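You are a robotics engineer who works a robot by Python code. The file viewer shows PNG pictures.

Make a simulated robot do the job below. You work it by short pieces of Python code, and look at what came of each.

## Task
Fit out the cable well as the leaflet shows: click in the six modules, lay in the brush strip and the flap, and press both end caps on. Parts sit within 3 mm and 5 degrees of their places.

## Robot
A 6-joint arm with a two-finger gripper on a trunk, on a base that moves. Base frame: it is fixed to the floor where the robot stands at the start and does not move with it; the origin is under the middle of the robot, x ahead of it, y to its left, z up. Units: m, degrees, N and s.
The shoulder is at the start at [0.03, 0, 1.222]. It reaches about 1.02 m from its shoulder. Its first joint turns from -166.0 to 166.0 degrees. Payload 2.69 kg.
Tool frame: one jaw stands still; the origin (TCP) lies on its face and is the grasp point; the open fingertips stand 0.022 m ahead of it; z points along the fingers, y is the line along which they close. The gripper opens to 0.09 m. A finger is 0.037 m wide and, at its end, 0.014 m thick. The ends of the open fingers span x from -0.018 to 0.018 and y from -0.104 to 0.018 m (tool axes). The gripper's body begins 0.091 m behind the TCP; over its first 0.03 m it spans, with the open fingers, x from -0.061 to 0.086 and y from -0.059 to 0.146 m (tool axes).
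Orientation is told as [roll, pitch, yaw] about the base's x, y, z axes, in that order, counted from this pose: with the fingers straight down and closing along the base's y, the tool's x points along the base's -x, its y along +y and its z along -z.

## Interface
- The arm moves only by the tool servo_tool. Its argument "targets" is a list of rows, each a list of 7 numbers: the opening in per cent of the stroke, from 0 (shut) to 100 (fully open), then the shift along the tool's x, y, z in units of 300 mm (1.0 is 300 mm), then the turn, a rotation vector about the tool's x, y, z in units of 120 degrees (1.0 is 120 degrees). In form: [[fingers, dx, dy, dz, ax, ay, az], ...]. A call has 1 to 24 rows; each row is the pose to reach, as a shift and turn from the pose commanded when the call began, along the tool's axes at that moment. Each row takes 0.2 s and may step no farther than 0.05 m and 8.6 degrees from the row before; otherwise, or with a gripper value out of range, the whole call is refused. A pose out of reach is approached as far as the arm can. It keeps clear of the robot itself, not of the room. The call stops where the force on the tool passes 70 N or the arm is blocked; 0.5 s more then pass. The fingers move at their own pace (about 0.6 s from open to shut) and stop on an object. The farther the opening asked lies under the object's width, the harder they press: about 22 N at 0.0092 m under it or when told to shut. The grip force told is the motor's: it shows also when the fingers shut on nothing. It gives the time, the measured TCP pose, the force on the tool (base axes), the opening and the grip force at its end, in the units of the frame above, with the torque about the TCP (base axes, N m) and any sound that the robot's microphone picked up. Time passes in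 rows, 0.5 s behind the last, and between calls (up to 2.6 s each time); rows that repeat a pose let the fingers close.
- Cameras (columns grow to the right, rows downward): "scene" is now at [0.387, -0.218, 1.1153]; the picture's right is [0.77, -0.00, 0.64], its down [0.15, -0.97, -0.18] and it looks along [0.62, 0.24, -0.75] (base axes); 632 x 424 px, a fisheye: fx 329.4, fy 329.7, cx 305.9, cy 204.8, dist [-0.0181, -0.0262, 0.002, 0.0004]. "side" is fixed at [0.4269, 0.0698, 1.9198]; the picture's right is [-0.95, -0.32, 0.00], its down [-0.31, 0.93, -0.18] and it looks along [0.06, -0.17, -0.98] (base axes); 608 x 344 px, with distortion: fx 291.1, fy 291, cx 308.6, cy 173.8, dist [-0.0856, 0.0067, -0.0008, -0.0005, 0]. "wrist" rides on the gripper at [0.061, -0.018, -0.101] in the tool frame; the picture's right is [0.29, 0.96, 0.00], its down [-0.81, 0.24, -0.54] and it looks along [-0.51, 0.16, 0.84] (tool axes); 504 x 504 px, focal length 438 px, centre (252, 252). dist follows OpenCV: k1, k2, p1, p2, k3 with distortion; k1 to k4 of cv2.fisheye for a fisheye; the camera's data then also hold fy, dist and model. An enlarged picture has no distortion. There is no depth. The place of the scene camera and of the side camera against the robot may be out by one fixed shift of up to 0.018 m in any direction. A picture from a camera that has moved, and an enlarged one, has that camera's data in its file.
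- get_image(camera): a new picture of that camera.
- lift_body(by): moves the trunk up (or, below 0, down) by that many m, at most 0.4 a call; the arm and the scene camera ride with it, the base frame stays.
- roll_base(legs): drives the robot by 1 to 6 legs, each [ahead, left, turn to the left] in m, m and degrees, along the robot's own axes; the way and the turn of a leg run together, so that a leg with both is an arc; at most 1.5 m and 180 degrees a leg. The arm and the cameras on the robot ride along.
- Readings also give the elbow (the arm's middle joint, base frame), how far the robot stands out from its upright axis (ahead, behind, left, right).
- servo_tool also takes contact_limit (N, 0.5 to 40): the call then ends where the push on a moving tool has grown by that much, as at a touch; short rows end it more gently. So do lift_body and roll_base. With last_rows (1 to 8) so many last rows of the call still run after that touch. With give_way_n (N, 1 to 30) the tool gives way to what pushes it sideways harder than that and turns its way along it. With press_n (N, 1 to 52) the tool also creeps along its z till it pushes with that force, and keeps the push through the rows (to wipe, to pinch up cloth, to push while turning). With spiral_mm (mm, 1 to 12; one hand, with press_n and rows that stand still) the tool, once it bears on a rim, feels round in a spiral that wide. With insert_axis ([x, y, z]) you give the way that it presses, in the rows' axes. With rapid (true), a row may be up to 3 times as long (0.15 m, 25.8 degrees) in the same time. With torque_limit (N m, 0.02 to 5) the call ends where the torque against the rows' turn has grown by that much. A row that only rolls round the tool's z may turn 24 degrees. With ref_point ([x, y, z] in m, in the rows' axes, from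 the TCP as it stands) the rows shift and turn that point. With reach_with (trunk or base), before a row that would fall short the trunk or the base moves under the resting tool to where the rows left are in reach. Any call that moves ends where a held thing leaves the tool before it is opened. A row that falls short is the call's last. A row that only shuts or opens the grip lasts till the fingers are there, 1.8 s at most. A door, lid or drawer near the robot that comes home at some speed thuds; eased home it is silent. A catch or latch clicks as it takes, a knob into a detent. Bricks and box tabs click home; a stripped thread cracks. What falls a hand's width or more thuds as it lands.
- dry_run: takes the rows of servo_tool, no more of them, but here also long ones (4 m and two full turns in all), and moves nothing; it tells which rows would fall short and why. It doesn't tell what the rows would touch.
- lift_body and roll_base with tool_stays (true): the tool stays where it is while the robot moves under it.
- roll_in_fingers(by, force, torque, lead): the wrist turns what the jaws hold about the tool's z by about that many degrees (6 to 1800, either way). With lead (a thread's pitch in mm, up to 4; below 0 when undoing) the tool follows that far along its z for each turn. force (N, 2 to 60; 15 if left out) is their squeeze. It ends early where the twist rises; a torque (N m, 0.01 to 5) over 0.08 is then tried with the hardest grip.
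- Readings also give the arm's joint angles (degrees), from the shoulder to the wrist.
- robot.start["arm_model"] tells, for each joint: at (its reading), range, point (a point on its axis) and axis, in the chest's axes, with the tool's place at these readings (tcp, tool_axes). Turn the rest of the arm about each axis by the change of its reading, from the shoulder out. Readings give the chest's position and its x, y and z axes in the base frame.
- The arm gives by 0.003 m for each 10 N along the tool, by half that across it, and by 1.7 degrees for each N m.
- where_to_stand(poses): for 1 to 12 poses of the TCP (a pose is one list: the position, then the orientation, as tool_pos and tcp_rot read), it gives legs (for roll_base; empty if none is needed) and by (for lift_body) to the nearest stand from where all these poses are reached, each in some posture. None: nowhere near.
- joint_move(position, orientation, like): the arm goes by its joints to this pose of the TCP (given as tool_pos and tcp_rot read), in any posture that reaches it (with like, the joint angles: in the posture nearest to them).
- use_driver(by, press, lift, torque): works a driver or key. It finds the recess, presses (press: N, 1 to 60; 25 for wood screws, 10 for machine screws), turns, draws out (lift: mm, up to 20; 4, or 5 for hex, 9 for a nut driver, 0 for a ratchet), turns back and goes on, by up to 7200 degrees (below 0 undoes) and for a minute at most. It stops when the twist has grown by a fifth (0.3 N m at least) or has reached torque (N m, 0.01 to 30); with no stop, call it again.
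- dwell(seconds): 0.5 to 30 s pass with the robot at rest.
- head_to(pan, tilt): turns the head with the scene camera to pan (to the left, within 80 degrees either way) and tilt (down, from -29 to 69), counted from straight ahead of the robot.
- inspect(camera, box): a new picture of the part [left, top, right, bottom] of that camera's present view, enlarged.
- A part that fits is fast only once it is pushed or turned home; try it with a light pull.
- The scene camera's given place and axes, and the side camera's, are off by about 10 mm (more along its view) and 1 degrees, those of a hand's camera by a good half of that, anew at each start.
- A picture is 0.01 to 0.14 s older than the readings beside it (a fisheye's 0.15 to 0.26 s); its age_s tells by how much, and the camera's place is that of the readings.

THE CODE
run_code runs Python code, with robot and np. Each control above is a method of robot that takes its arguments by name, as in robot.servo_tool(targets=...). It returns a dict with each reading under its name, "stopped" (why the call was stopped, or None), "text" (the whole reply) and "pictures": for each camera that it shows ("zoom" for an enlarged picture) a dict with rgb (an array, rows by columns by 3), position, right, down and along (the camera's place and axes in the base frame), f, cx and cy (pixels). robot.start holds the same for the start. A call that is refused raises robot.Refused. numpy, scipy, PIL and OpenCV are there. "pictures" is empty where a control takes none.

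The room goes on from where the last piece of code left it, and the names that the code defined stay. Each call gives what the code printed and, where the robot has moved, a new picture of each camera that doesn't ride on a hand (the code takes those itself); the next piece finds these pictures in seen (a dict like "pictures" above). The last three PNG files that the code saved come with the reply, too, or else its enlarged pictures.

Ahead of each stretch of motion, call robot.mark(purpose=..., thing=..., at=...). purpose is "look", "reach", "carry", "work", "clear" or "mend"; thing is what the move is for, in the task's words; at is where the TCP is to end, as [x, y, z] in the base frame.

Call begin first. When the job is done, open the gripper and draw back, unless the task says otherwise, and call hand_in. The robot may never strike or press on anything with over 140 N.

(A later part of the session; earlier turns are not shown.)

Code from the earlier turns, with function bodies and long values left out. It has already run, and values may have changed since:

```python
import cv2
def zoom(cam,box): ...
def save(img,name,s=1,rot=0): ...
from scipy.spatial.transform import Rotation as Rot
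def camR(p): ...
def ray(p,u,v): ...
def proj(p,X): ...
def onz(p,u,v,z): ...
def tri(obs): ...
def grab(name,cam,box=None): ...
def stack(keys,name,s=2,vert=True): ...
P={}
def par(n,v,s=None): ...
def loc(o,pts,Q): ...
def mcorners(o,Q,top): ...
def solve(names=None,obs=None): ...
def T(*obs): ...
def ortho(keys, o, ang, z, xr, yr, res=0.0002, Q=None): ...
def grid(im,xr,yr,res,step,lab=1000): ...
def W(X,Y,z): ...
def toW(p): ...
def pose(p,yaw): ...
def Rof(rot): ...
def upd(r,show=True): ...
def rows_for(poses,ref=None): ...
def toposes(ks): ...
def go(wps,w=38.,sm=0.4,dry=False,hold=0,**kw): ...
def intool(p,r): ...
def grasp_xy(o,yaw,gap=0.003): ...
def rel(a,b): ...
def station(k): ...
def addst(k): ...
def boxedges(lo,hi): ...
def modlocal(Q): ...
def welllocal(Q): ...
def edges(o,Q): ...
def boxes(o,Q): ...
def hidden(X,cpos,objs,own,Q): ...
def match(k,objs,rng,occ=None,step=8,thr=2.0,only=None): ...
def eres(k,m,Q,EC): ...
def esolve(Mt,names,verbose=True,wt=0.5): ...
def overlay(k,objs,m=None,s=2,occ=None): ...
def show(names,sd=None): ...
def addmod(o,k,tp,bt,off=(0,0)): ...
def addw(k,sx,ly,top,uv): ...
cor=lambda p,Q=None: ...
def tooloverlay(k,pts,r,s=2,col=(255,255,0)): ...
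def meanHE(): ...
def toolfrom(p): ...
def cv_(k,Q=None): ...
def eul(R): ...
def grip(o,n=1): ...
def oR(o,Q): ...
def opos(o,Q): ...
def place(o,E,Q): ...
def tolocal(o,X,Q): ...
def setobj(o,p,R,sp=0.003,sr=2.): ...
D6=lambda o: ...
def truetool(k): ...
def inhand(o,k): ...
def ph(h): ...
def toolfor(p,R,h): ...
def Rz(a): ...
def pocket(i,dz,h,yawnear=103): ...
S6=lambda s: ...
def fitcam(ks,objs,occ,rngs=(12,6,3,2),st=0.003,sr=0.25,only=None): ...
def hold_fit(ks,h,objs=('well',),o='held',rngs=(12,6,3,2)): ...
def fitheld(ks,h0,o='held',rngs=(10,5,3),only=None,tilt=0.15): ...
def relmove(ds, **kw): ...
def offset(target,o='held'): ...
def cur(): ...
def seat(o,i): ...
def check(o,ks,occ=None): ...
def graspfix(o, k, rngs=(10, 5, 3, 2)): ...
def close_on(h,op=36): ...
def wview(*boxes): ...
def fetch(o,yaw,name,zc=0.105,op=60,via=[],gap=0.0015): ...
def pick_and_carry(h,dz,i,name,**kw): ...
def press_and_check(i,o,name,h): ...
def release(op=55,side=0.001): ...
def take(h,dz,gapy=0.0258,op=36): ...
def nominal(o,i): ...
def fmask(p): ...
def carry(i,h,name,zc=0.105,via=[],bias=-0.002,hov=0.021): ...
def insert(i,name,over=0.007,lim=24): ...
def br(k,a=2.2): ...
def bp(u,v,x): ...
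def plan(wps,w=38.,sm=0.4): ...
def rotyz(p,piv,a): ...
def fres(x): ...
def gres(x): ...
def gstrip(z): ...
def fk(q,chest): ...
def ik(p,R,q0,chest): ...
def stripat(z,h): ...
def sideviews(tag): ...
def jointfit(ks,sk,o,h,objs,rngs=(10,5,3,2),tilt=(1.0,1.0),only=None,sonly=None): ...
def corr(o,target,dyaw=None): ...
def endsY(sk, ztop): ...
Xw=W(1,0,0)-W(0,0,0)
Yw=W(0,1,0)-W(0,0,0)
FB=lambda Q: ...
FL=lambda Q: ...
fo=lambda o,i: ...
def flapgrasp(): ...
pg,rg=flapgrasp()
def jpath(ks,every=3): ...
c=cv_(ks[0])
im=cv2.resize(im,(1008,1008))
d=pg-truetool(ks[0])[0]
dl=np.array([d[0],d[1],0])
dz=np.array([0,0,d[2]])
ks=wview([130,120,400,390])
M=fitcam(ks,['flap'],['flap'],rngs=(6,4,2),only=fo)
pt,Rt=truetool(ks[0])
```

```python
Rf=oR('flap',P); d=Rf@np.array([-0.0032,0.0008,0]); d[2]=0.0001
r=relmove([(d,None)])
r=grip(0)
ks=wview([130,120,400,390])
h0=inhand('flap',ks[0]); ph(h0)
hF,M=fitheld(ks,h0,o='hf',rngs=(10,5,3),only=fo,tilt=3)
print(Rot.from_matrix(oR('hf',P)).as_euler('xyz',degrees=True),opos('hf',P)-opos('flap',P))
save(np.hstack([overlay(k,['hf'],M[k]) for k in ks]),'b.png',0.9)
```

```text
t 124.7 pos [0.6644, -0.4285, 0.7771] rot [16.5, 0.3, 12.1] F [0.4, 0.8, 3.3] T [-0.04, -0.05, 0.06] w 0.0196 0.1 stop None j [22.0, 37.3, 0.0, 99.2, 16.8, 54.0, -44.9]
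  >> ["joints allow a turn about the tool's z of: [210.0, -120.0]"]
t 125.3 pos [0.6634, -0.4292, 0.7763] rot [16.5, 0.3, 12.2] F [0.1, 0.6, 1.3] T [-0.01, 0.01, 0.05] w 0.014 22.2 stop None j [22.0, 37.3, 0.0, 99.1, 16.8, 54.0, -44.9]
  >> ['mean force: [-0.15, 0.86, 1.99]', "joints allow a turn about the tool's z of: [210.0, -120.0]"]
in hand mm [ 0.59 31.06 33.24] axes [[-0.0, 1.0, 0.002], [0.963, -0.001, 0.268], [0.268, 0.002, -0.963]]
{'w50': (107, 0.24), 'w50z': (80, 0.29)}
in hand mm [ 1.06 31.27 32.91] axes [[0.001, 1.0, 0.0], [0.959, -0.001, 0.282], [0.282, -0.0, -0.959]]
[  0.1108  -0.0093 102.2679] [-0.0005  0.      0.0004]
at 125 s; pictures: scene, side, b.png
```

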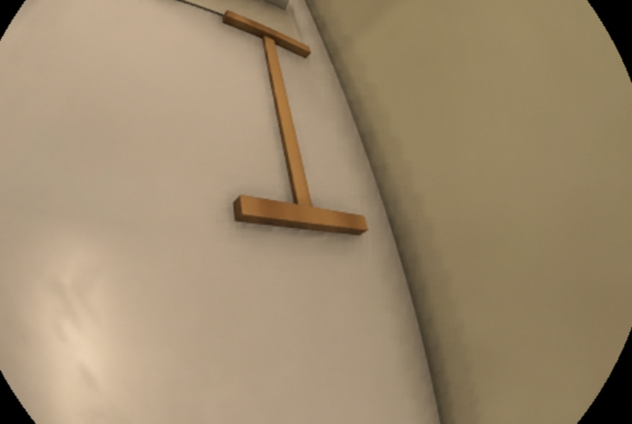

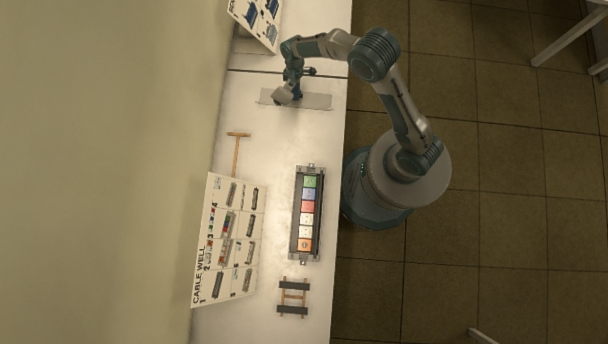

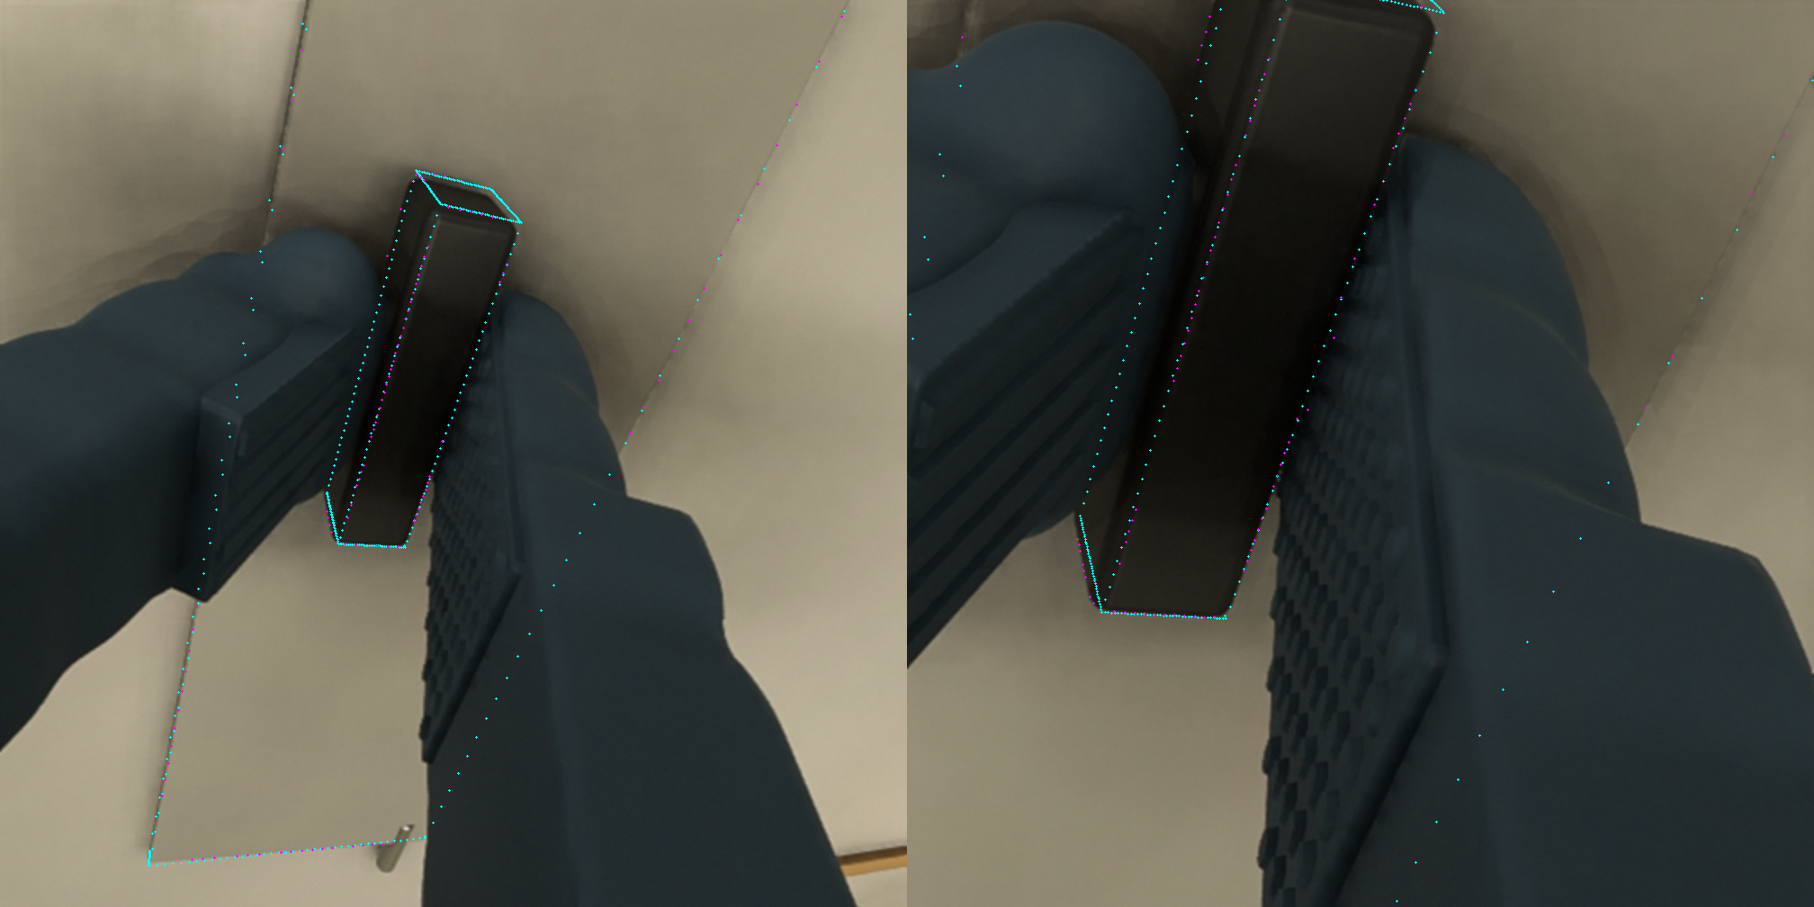

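```python
tgt=W(0.0432,0,0.0385); RW=Rz(np.degrees(P['well_a']))
pT,RT=toolfor(tgt,RW,hF); print(pT,toW(pT),eul(RT))
robot.mark(purpose='carry',thing='flap',at=[float(x) for x in pT])
r=relmove([((0,0,z),None) for z in (0.004,0.014,0.028,0.04)])
ks=wview([130,120,400,390],[150,420,290,504])
hF,M=fitheld(ks,hF,o='hf',rngs=(10,5,3),only=fo,tilt=3)
print(Rot.from_matrix(Rz(-102.2)@oR('hf',P)).as_euler('xyz',degrees=True),opos('hf',P)-opos('flap',P))
save(np.hstack([overlay(k,['hf'],M[k]) for k in (ks[0],ks[2])]),'b.png',0.9)
```

```text
[0.464  0.0213 0.8121] [ 0.0039 -0.001   0.0613] [ 16.3863   0.0176 -76.6325]
t 126.5 pos [0.6639, -0.4291, 0.8176] rot [16.5, 0.3, 12.1] F [-0.3, -0.2, -2.3] T [-0.01, 0.03, -0.01] w 0.014 22.0 stop None j [22.1, 33.7, 0.0, 98.0, 15.9, 58.5, -43.3]
  >> ["joints allow a turn about the tool's z of: [210.0, -130.0]"]
{'w51': (111, 0.39), 'w51z': (83, 0.38), 'w51y': (23, 0.18)}
in hand mm [-0.65 31.72 34.3 ] axes [[-0.005, 1.0, 0.005], [0.963, 0.003, 0.271], [0.271, 0.006, -0.963]]
[-0.072  -0.7491 -0.3513] [0.0012 0.0019 0.0399]
at 127 s; pictures: scene, side, b.png
```

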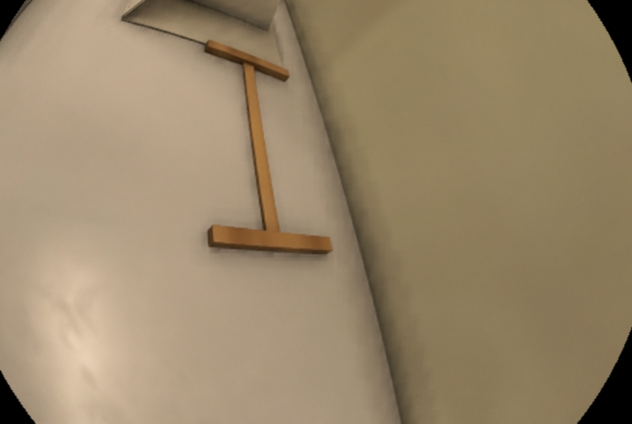

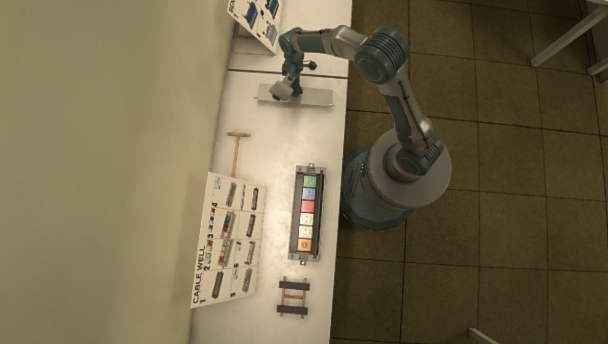

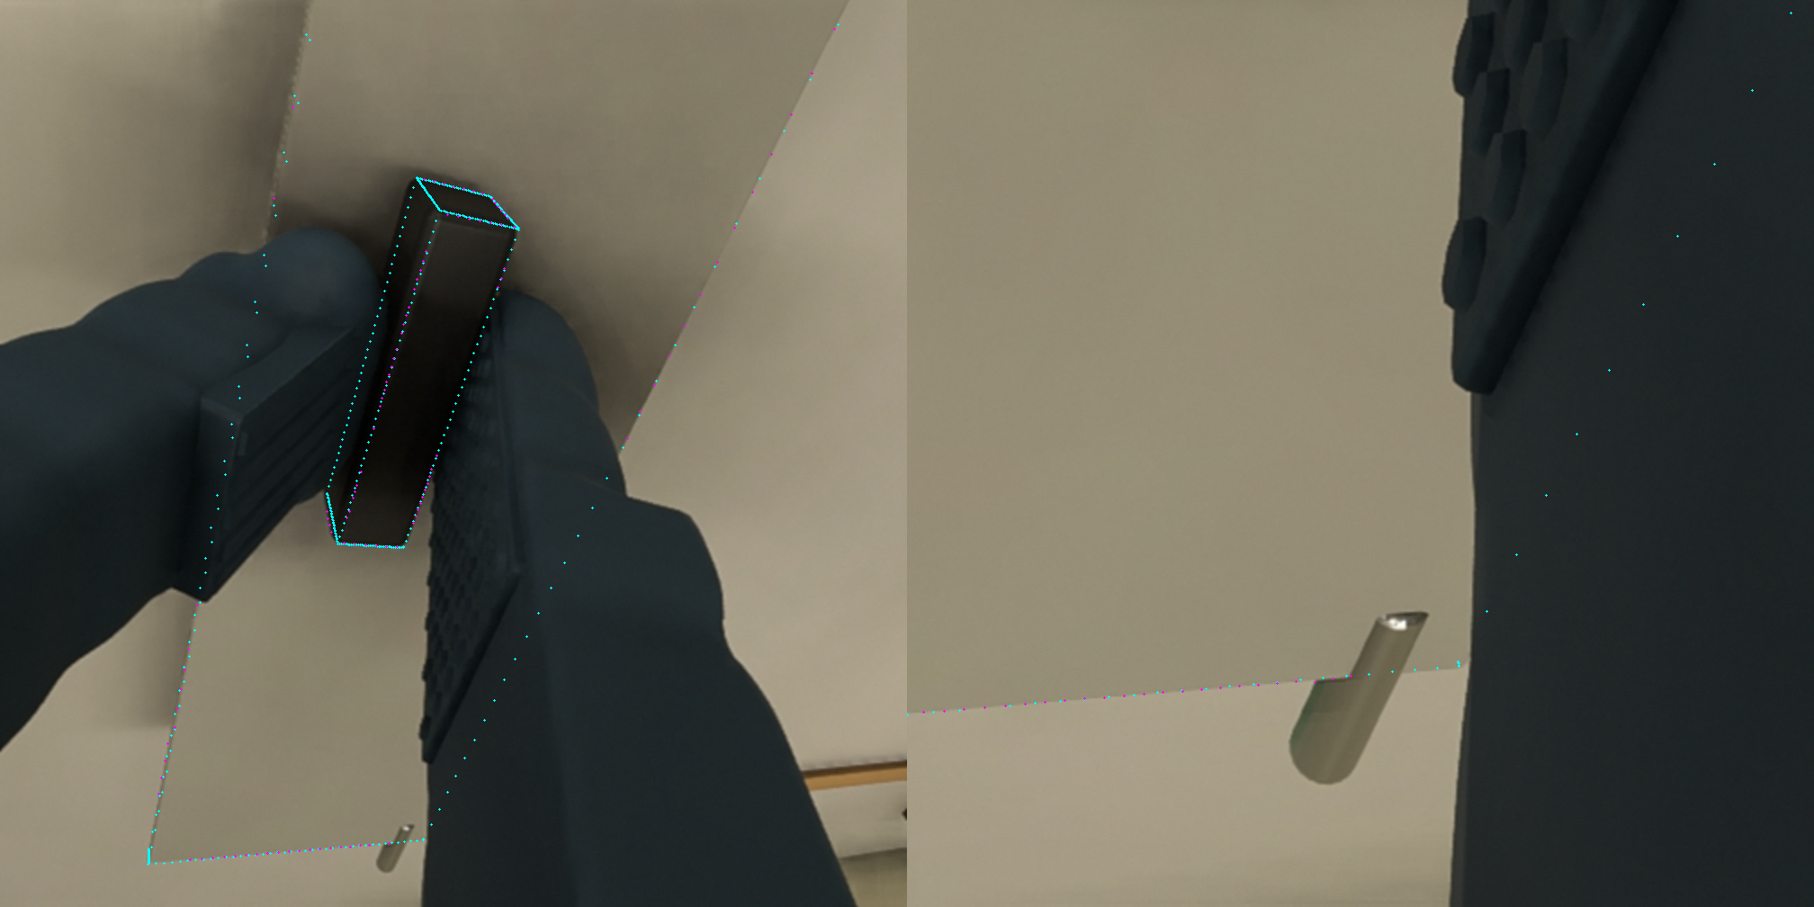

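```python
hF=(np.array([0.0005,0.0314,0.0334]),Rot.from_matrix([hF[1],h0[1]]).mean().as_matrix())
pT,RT=toolfor(tgt,RW,hF); eT=eul(RT); print(pT,eT)
p0=cur()[0]
wps=[(p0+[-0.012,0.03,0.04],(16,0,8),None,0.14),(pT+[0,0,0.05]-0.02*Yw,(eT[0],eT[1],eT[2]+1),None,0.17),(pT+[0,0,0.017],tuple(eT),None,0.06)]
ks_=go(wps,dry=True); jpath(ks_)
# clearance of the flap's corners over the well along the way
for p,R,o in toposes(ks_):
    C=np.array([(x,y,-0.003) for x in (-.068,.008) for y in (-.168,.168)]); C=(p+(R@(hF[0][:,None]+hF[1]@C.T)).T); print(np.round([toW(c) for c in C[[0,1]]],3).tolist())
```

```text
[0.4639 0.0216 0.8131] [ 15.6367   0.2188 -76.4362]
21 rows; every row is in reach
0 [ 0.093 -0.481  0.072] [ 22.  34.   0.  98.  16.  59. -43.] 0.0
3 [ 0.082 -0.421  0.107] [ 18.  25.   0. 107.  19.  55. -30.] 0.0
6 [ 0.064 -0.326  0.108] [  8.  15.   0. 121.  23.  43.  -8.] 0.0
9 [ 0.045 -0.23   0.11 ] [ -6.   8.   0. 131.  23.  32.  22.] 0.0
12 [ 0.026 -0.135  0.111] [-24.   5.   0. 135.   8.  24.  70.] 0.0
15 [ 0.008 -0.041  0.111] [-43.   7.   0. 133. -14.  27. 126.] 0.0
18 [ 0.004 -0.006  0.089] [-48.  12.   0. 131. -20.  26. 142.] 0.0
20 [ 0.004 -0.001  0.079] [-49.  13.   0. 131. -22.  24. 145.] 0.0
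[[0.259, -0.516, 0.045], [-0.077, -0.504, 0.045]]
[[0.256, -0.508, 0.06], [-0.079, -0.488, 0.059]]
[[0.25, -0.497, 0.075], [-0.083, -0.457, 0.074]]
[[0.24, -0.483, 0.081], [-0.089, -0.414, 0.08]]
[[0.226, -0.468, 0.081], [-0.093, -0.364, 0.08]]
[[0.211, -0.452, 0.082], [-0.096, -0.315, 0.081]]
[[0.194, -0.435, 0.082], [-0.096, -0.265, 0.081]]
[[0.175, -0.416, 0.082], [-0.095, -0.217, 0.082]]
[[0.155, -0.396, 0.083], [-0.092, -0.169, 0.082]]
[[0.134, -0.375, 0.083], [-0.088, -0.122, 0.082]]
[[0.112, -0.352, 0.083], [-0.082, -0.077, 0.083]]
[[0.089, -0.327, 0.084], [-0.075, -0.033, 0.083]]
[[0.065, -0.3, 0.084], [-0.066, 0.01, 0.084]]
[[0.041, -0.271, 0.085], [-0.056, 0.05, 0.084]]
[[0.017, -0.241, 0.085], [-0.046, 0.089, 0.085]]
[[-0.006, -0.21, 0.085], [-0.035, 0.125, 0.085]]
[[-0.02, -0.189, 0.08], [-0.029, 0.147, 0.08]]
[[-0.023, -0.18, 0.072], [-0.027, 0.156, 0.072]]
[[-0.024, -0.174, 0.062], [-0.026, 0.162, 0.062]]
[[-0.025, -0.17, 0.055], [-0.025, 0.166, 0.055]]
[[-0.025, -0.168, 0.052], [-0.025, 0.168, 0.053]]
at 127 s; pictures: scene, side
```

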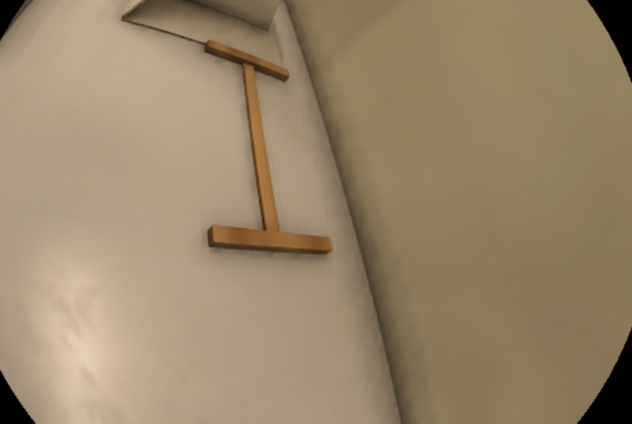

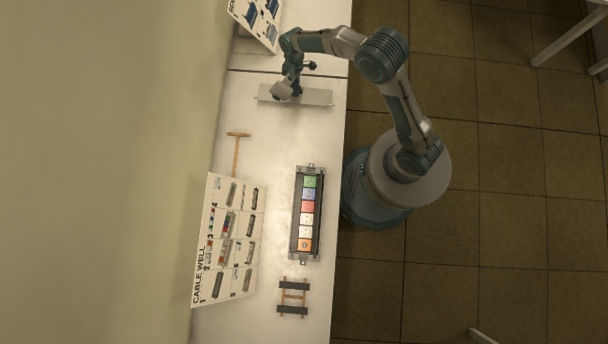

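```python
wps=[(p0+[-0.012,0.03,0.043],(16,0,8),None,0.13),(pT+[0,0,0.052]-0.02*Yw,(eT[0],eT[1],eT[2]+1),None,0.15),(pT+[0,0,0.017],tuple(eT),None,0.05)]
print(len(plan(wps)))
go(wps)
ks=wview([130,120,400,390],[150,420,290,504]); sk=sideviews('52')
save(np.hstack([cv2.resize(br(k,1.3),(900,900)) for k in (ks[0],ks[2])]),'a.png')
save(np.vstack([br(k,1.3) for k in sk]),'b.png',2)
```

```text
23
t 132.1 pos [0.4628, 0.022, 0.8244] rot [15.7, -0.2, -76.4] F [0.6, -0.1, -2.5] T [-0.01, 0.04, -0.02] w 0.014 22.0 stop None j [-49.4, 13.5, 0.0, 131.1, -23.1, 24.4, 146.4]
  >> ["joints allow a turn about the tool's z of: [20.0, -320.0]"]
at 132 s; pictures: scene, side, a.png, b.png
```

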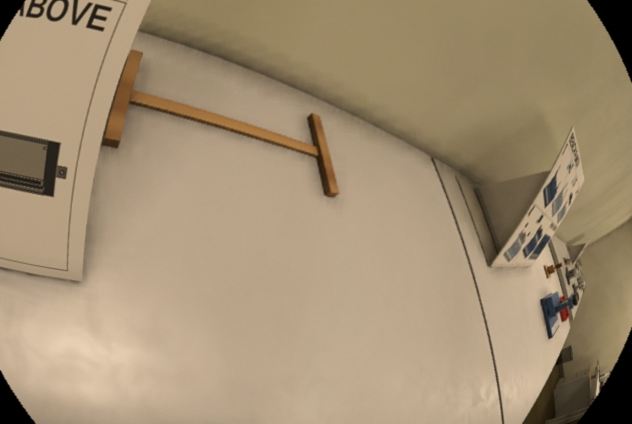

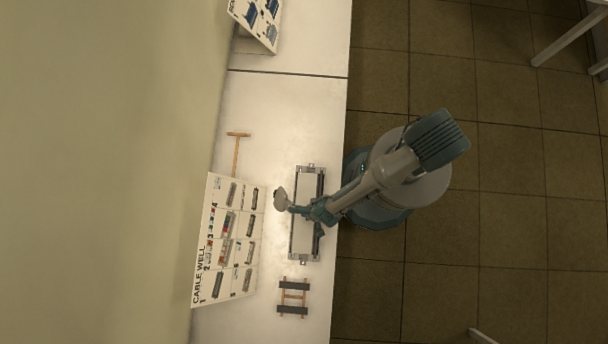

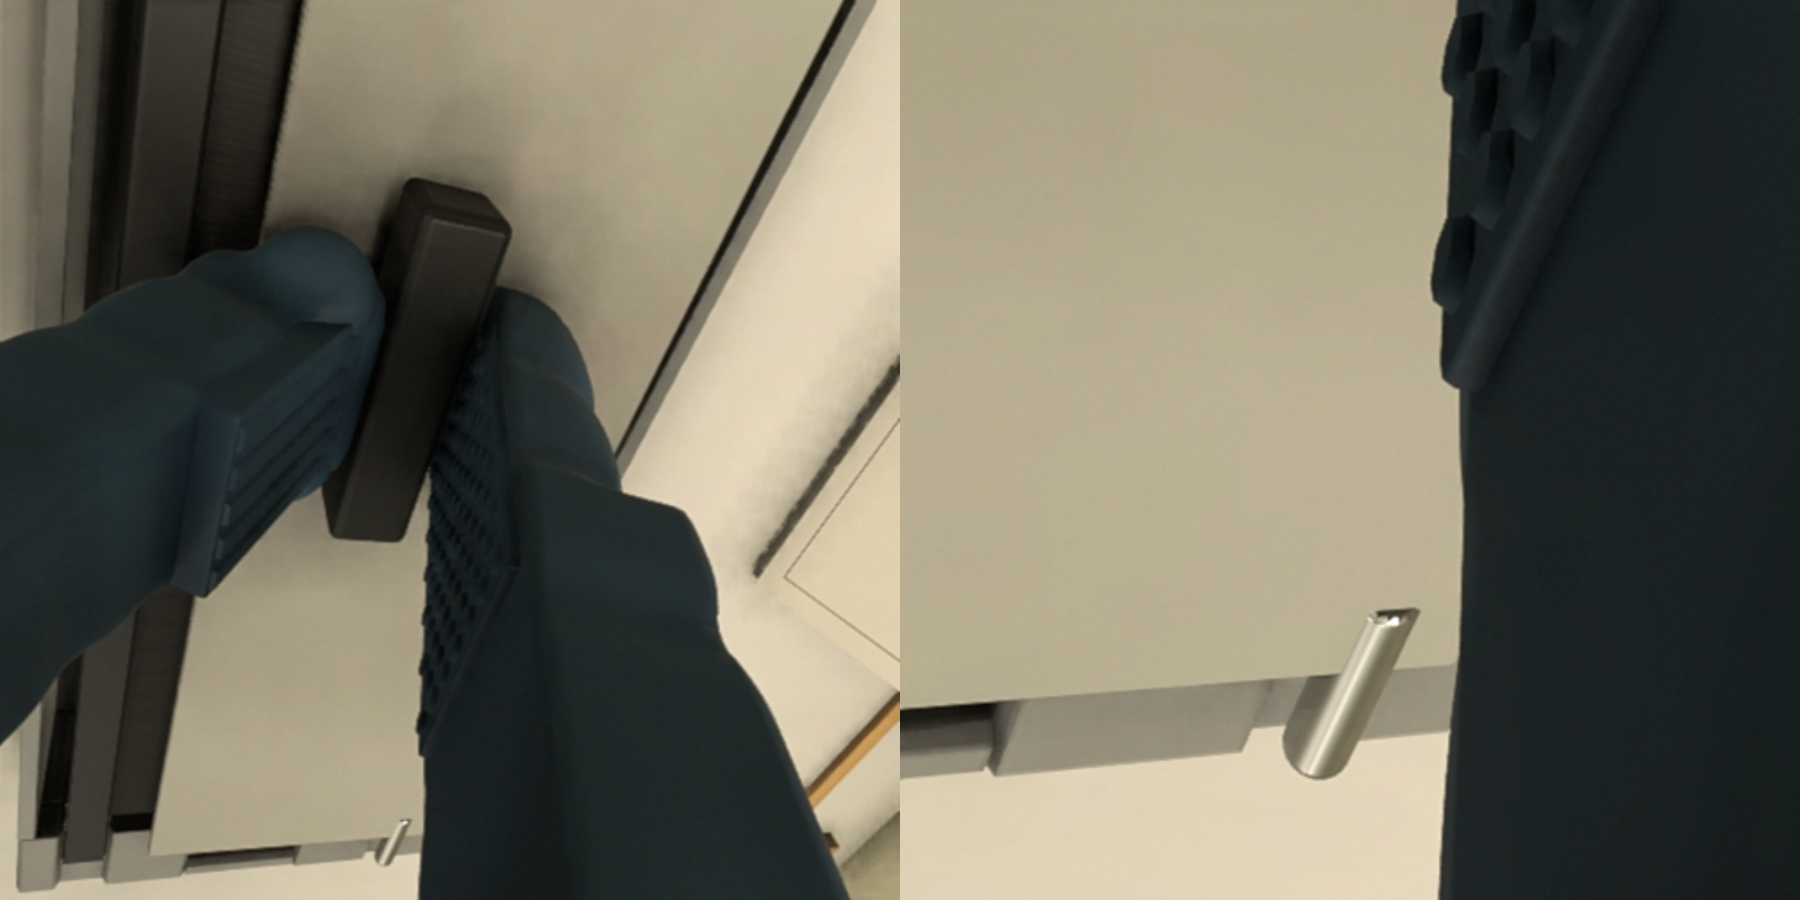

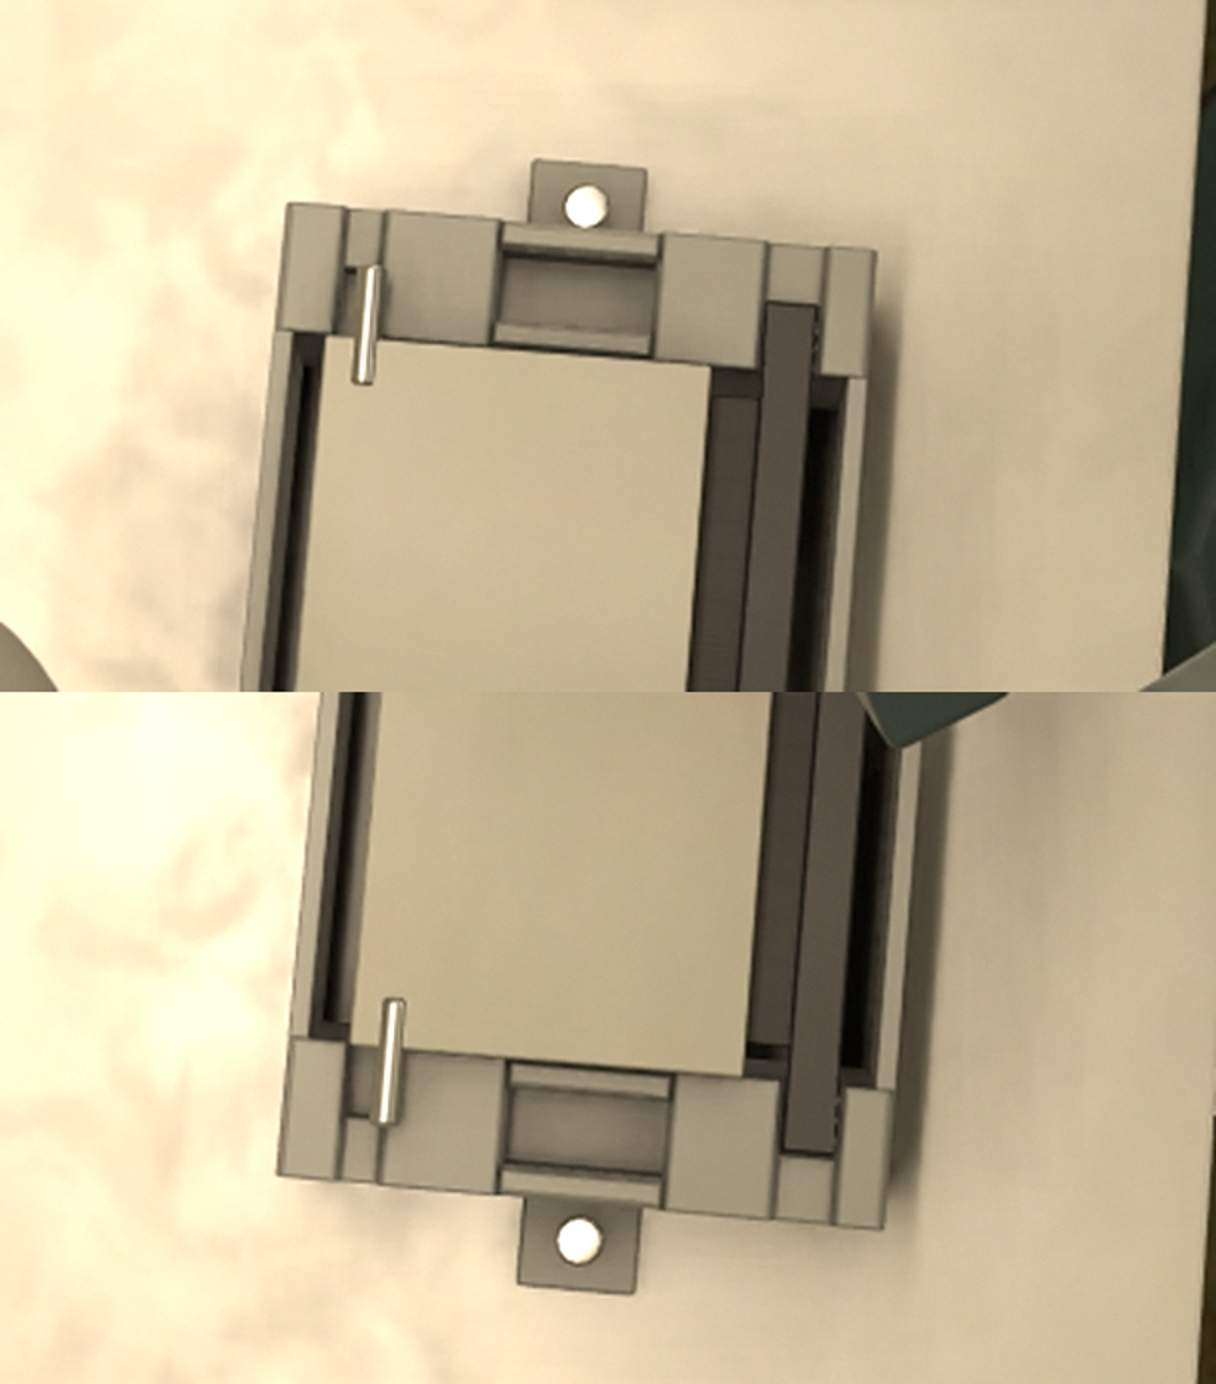

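```python
hF2,M,Mo=jointfit(ks,sk,'hf',hF,['well','strip_in'],tilt=(0.5,1.5),only=fo)
def wellortho(sk,z,res=0.0001):
    ims=[]
    for k,yr in zip(sk,((-0.186,-0.136),(0.136,0.186))):
        xr=(0.015,0.065); ims.append(grid(cv2.convertScaleAbs(ortho([k],W(0,0,0),P['well_a'],P['zt']+z,xr,yr,res),alpha=1.3),xr,yr,res,0.005)[:499,:499])
    return np.hstack(ims[::-1])
zf=toW(opos('hf',P))[2]
save(np.vstack([wellortho(sk,zf),wellortho(sk,0.044)]),'a.png',1.6)
save(np.hstack([overlay(k,['well','strip_in','hf'],{**M[k],**Mo[k]}) for k in (ks[0],ks[2])]),'b.png',0.9)
```

```text
{'w52': (72, 0.18), 'w52y': (24, 0.05)}
w52_tx -2.07±0.86 | w52_ty -0.84±1.37 | w52_tz -0.14±1.65 | w52_rx 0.00±0.19 | w52_ry 0.04±0.13 | w52_rz -0.07±0.13
{'s52A': (63, 0.36), 's52B': (72, 0.14)}
{'w52': (109, 0.21), 'w52z': (80, 0.24), 'w52y': (22, 0.06), 's52A': (34, 1.13), 's52B': (40, 0.32)}
in well mm [38.91  0.59 50.81] rot [-0.3  -0.58  0.43] sd [np.float64(0.11), np.float64(0.11), np.float64(0.18), np.float64(0.09), np.float64(0.07), np.float64(0.18)]
in hand mm [ 0.96 31.01 32.21] axes [[0.004, 1.0, 0.001], [0.965, -0.004, 0.261], [0.261, -0.0, -0.965]]
at 132 s; pictures: a.png, b.png
```

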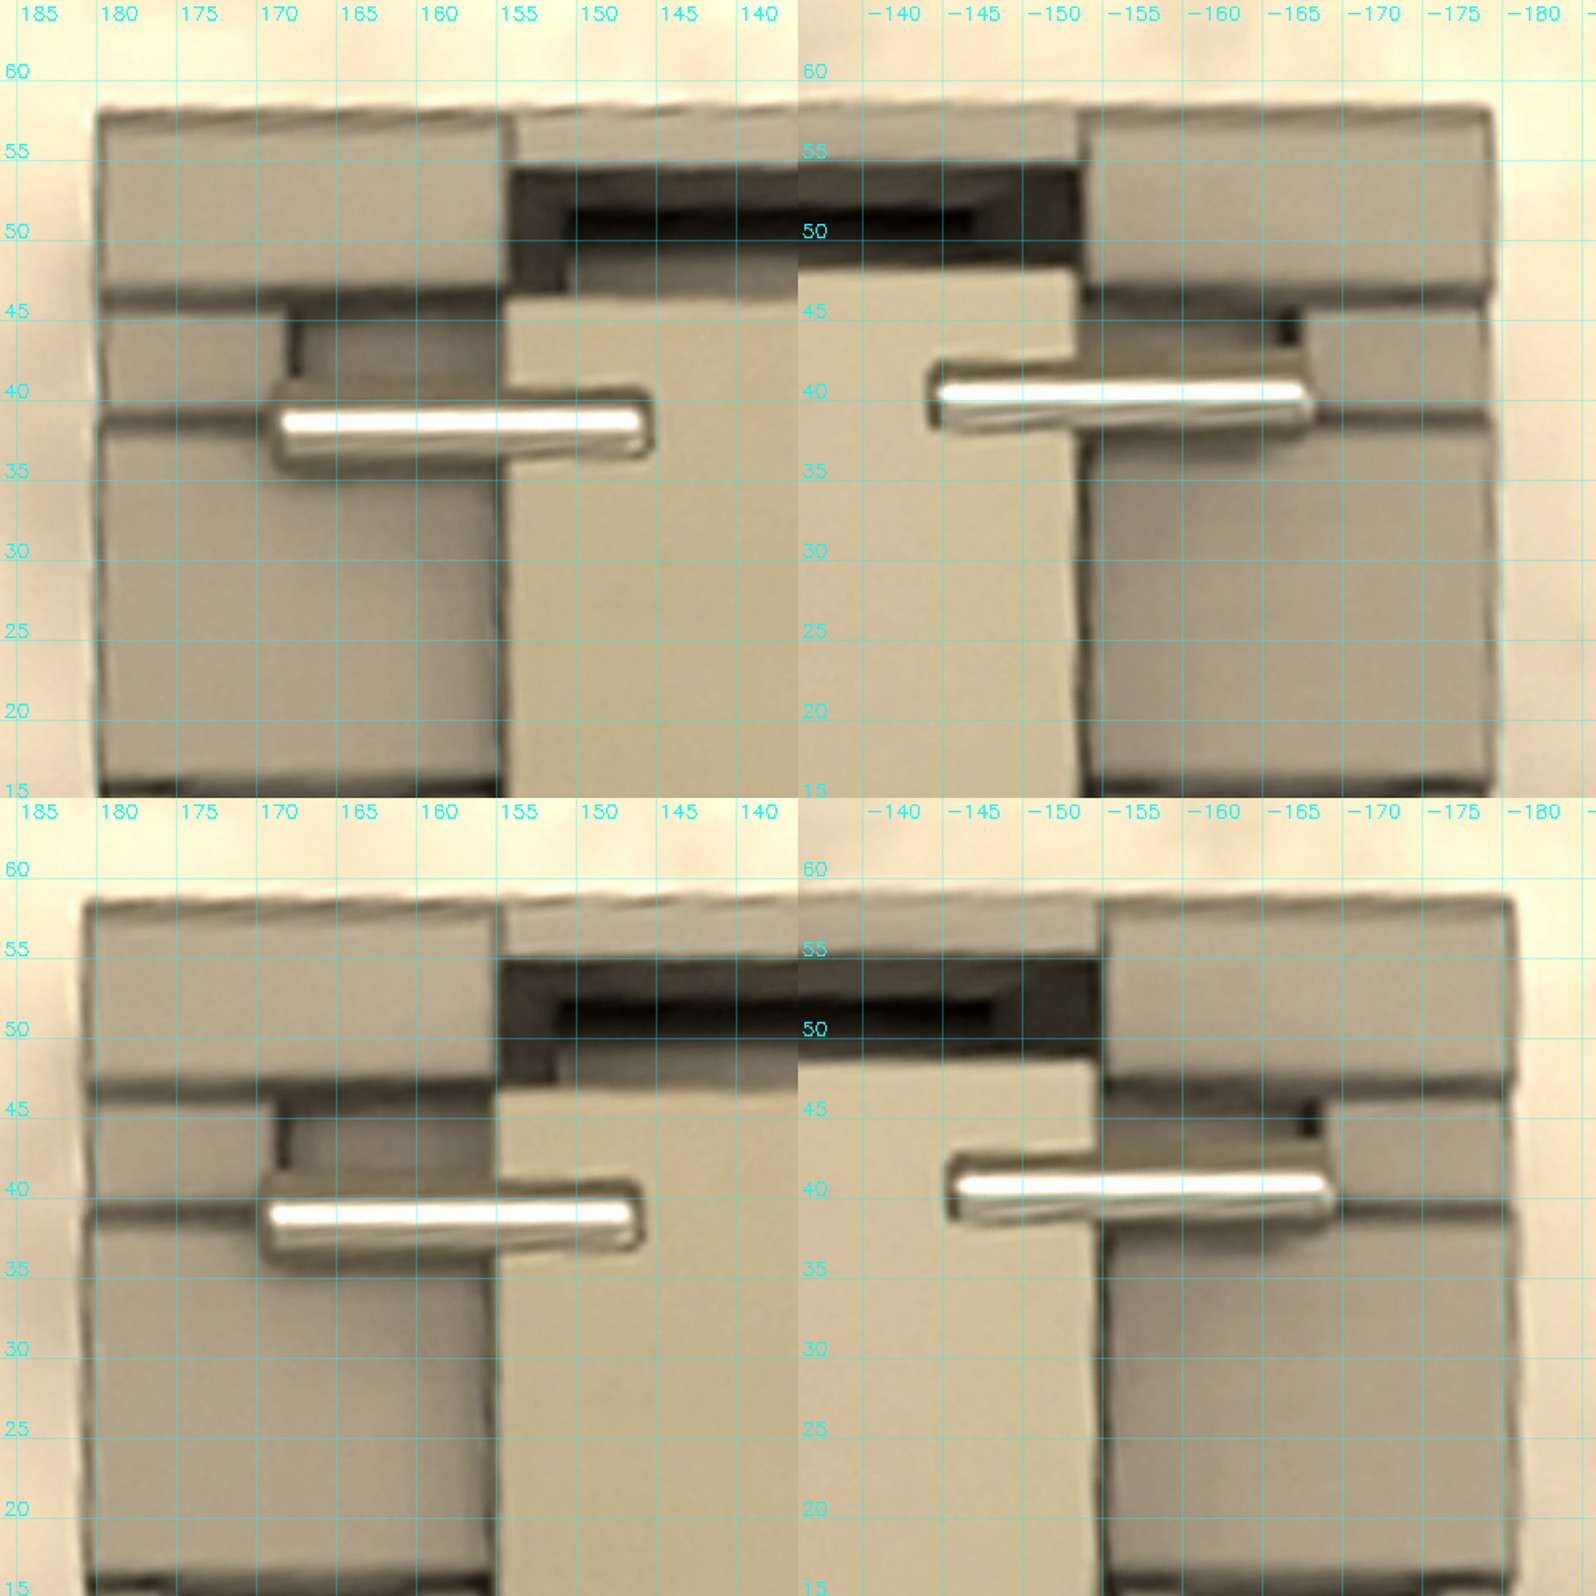

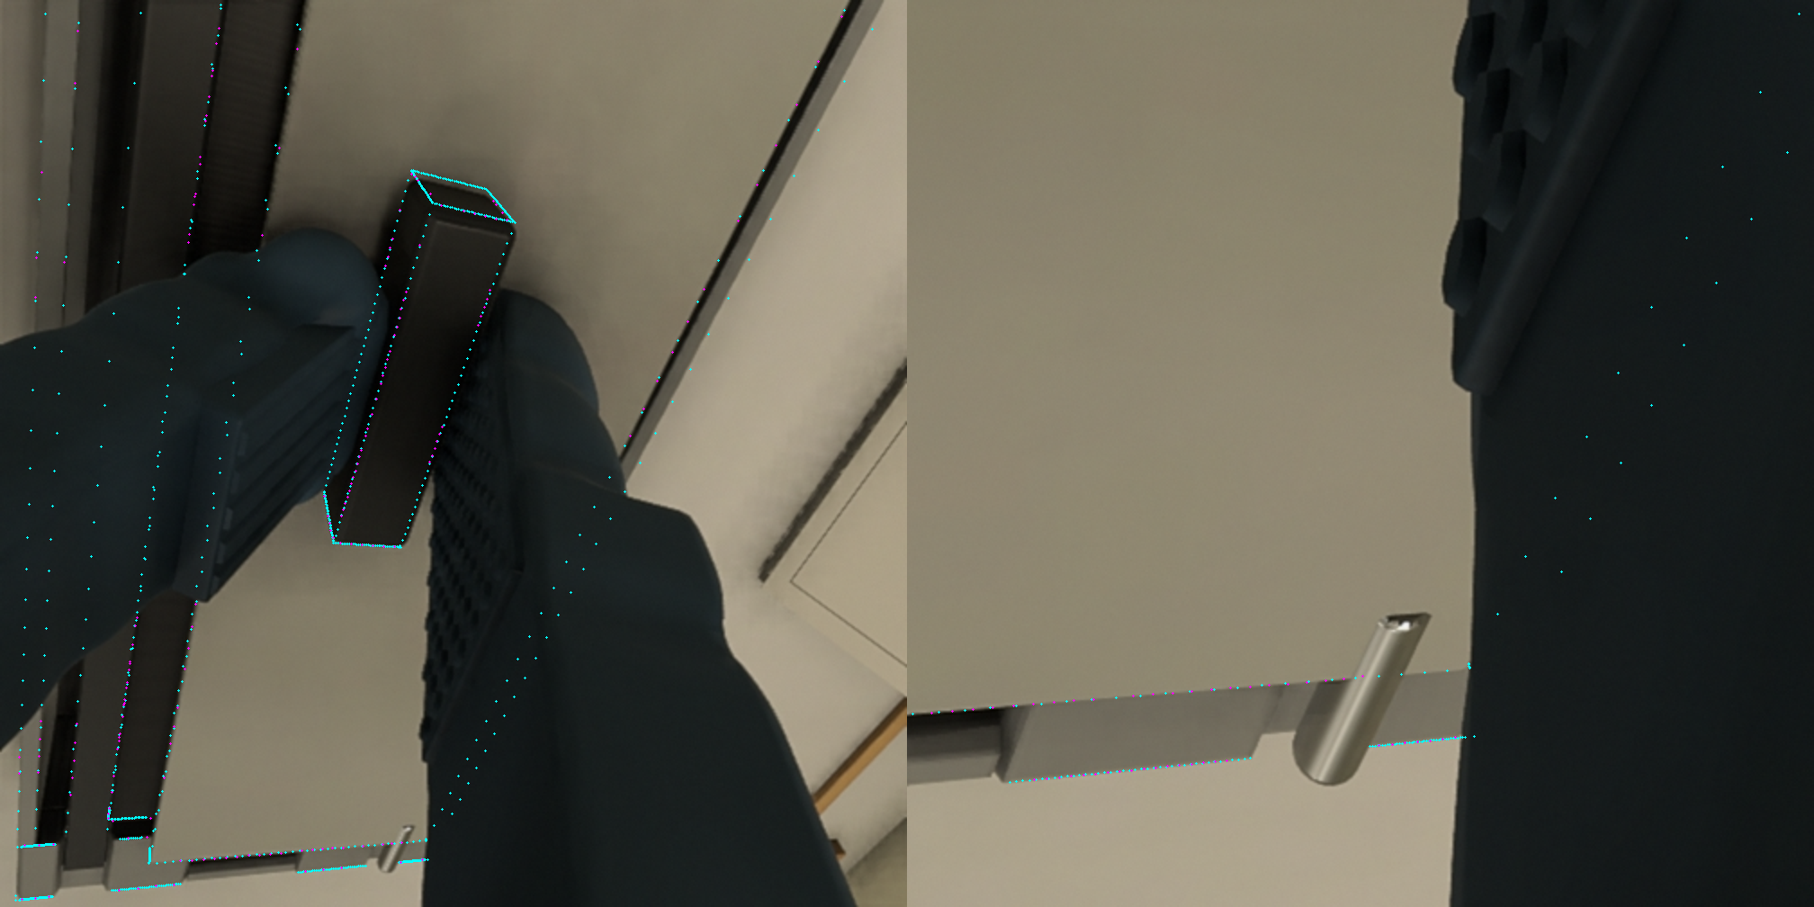

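```python
ya=-0.35; arm=opos('hf',P)-truetool(ks[0])[0]
d=0.0038*Xw-0.0006*Yw+np.array([0,0,-0.001])-(Rz(ya)@arm-arm)
r=relmove([(d*0.6,None,ya*0.6),(d,None,ya)])
def flapmeasure(tag):
    global ks,sk,hF2,M,Mo
    ks=wview([130,120,400,390],[150,420,290,504]); sk=sideviews(tag)
    hF2,M,Mo=jointfit(ks,sk,'hf',hF2,['well','strip_in'],tilt=(0.5,1.5),only=fo)
    zf=toW(opos('hf',P))[2]
    save(np.vstack([wellortho(sk,zf),np.hstack([cv2.resize(br(k,1.3),(499,499)) for k in (ks[0],ks[2])])]),'a.png',1.6)
flapmeasure('53')
```

```text
t 132.8 pos [0.4662, 0.0219, 0.8237] rot [15.6, -0.2, -76.5] F [-0.2, 0.4, -2.7] T [0.02, 0.01, 0.02] w 0.014 22.2 stop None j [-49.1, 14.0, 0.0, 130.7, -23.0, 24.3, 146.0]
  >> ["joints allow a turn about the tool's z of: [20.0, -320.0]"]
{'w53': (97, 0.19), 'w53z': (1, 0.11), 'w53y': (24, 0.07)}
w53_tx -2.58±0.76 | w53_ty -1.29±1.36 | w53_tz 0.89±1.29 | w53_rx -0.04±0.18 | w53_ry 0.06±0.14 | w53_rz -0.05±0.13
{'s53A': (72, 0.25), 's53B': (72, 0.14)}
{'w53': (94, 0.22), 'w53z': (84, 0.28), 'w53y': (22, 0.28), 's53A': (36, 1.18), 's53B': (38, 0.18)}
in well mm [42.03  0.26 49.08] rot [-0.29 -0.23  0.52] sd [np.float64(0.12), np.float64(0.11), np.float64(0.19), np.float64(0.1), np.float64(0.07), np.float64(0.19)]
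in hand mm [ 1.45 30.85 31.95] axes [[0.006, 1.0, 0.0], [0.964, -0.006, 0.265], [0.265, -0.001, -0.964]]
at 133 s; pictures: scene, side, a.png
```

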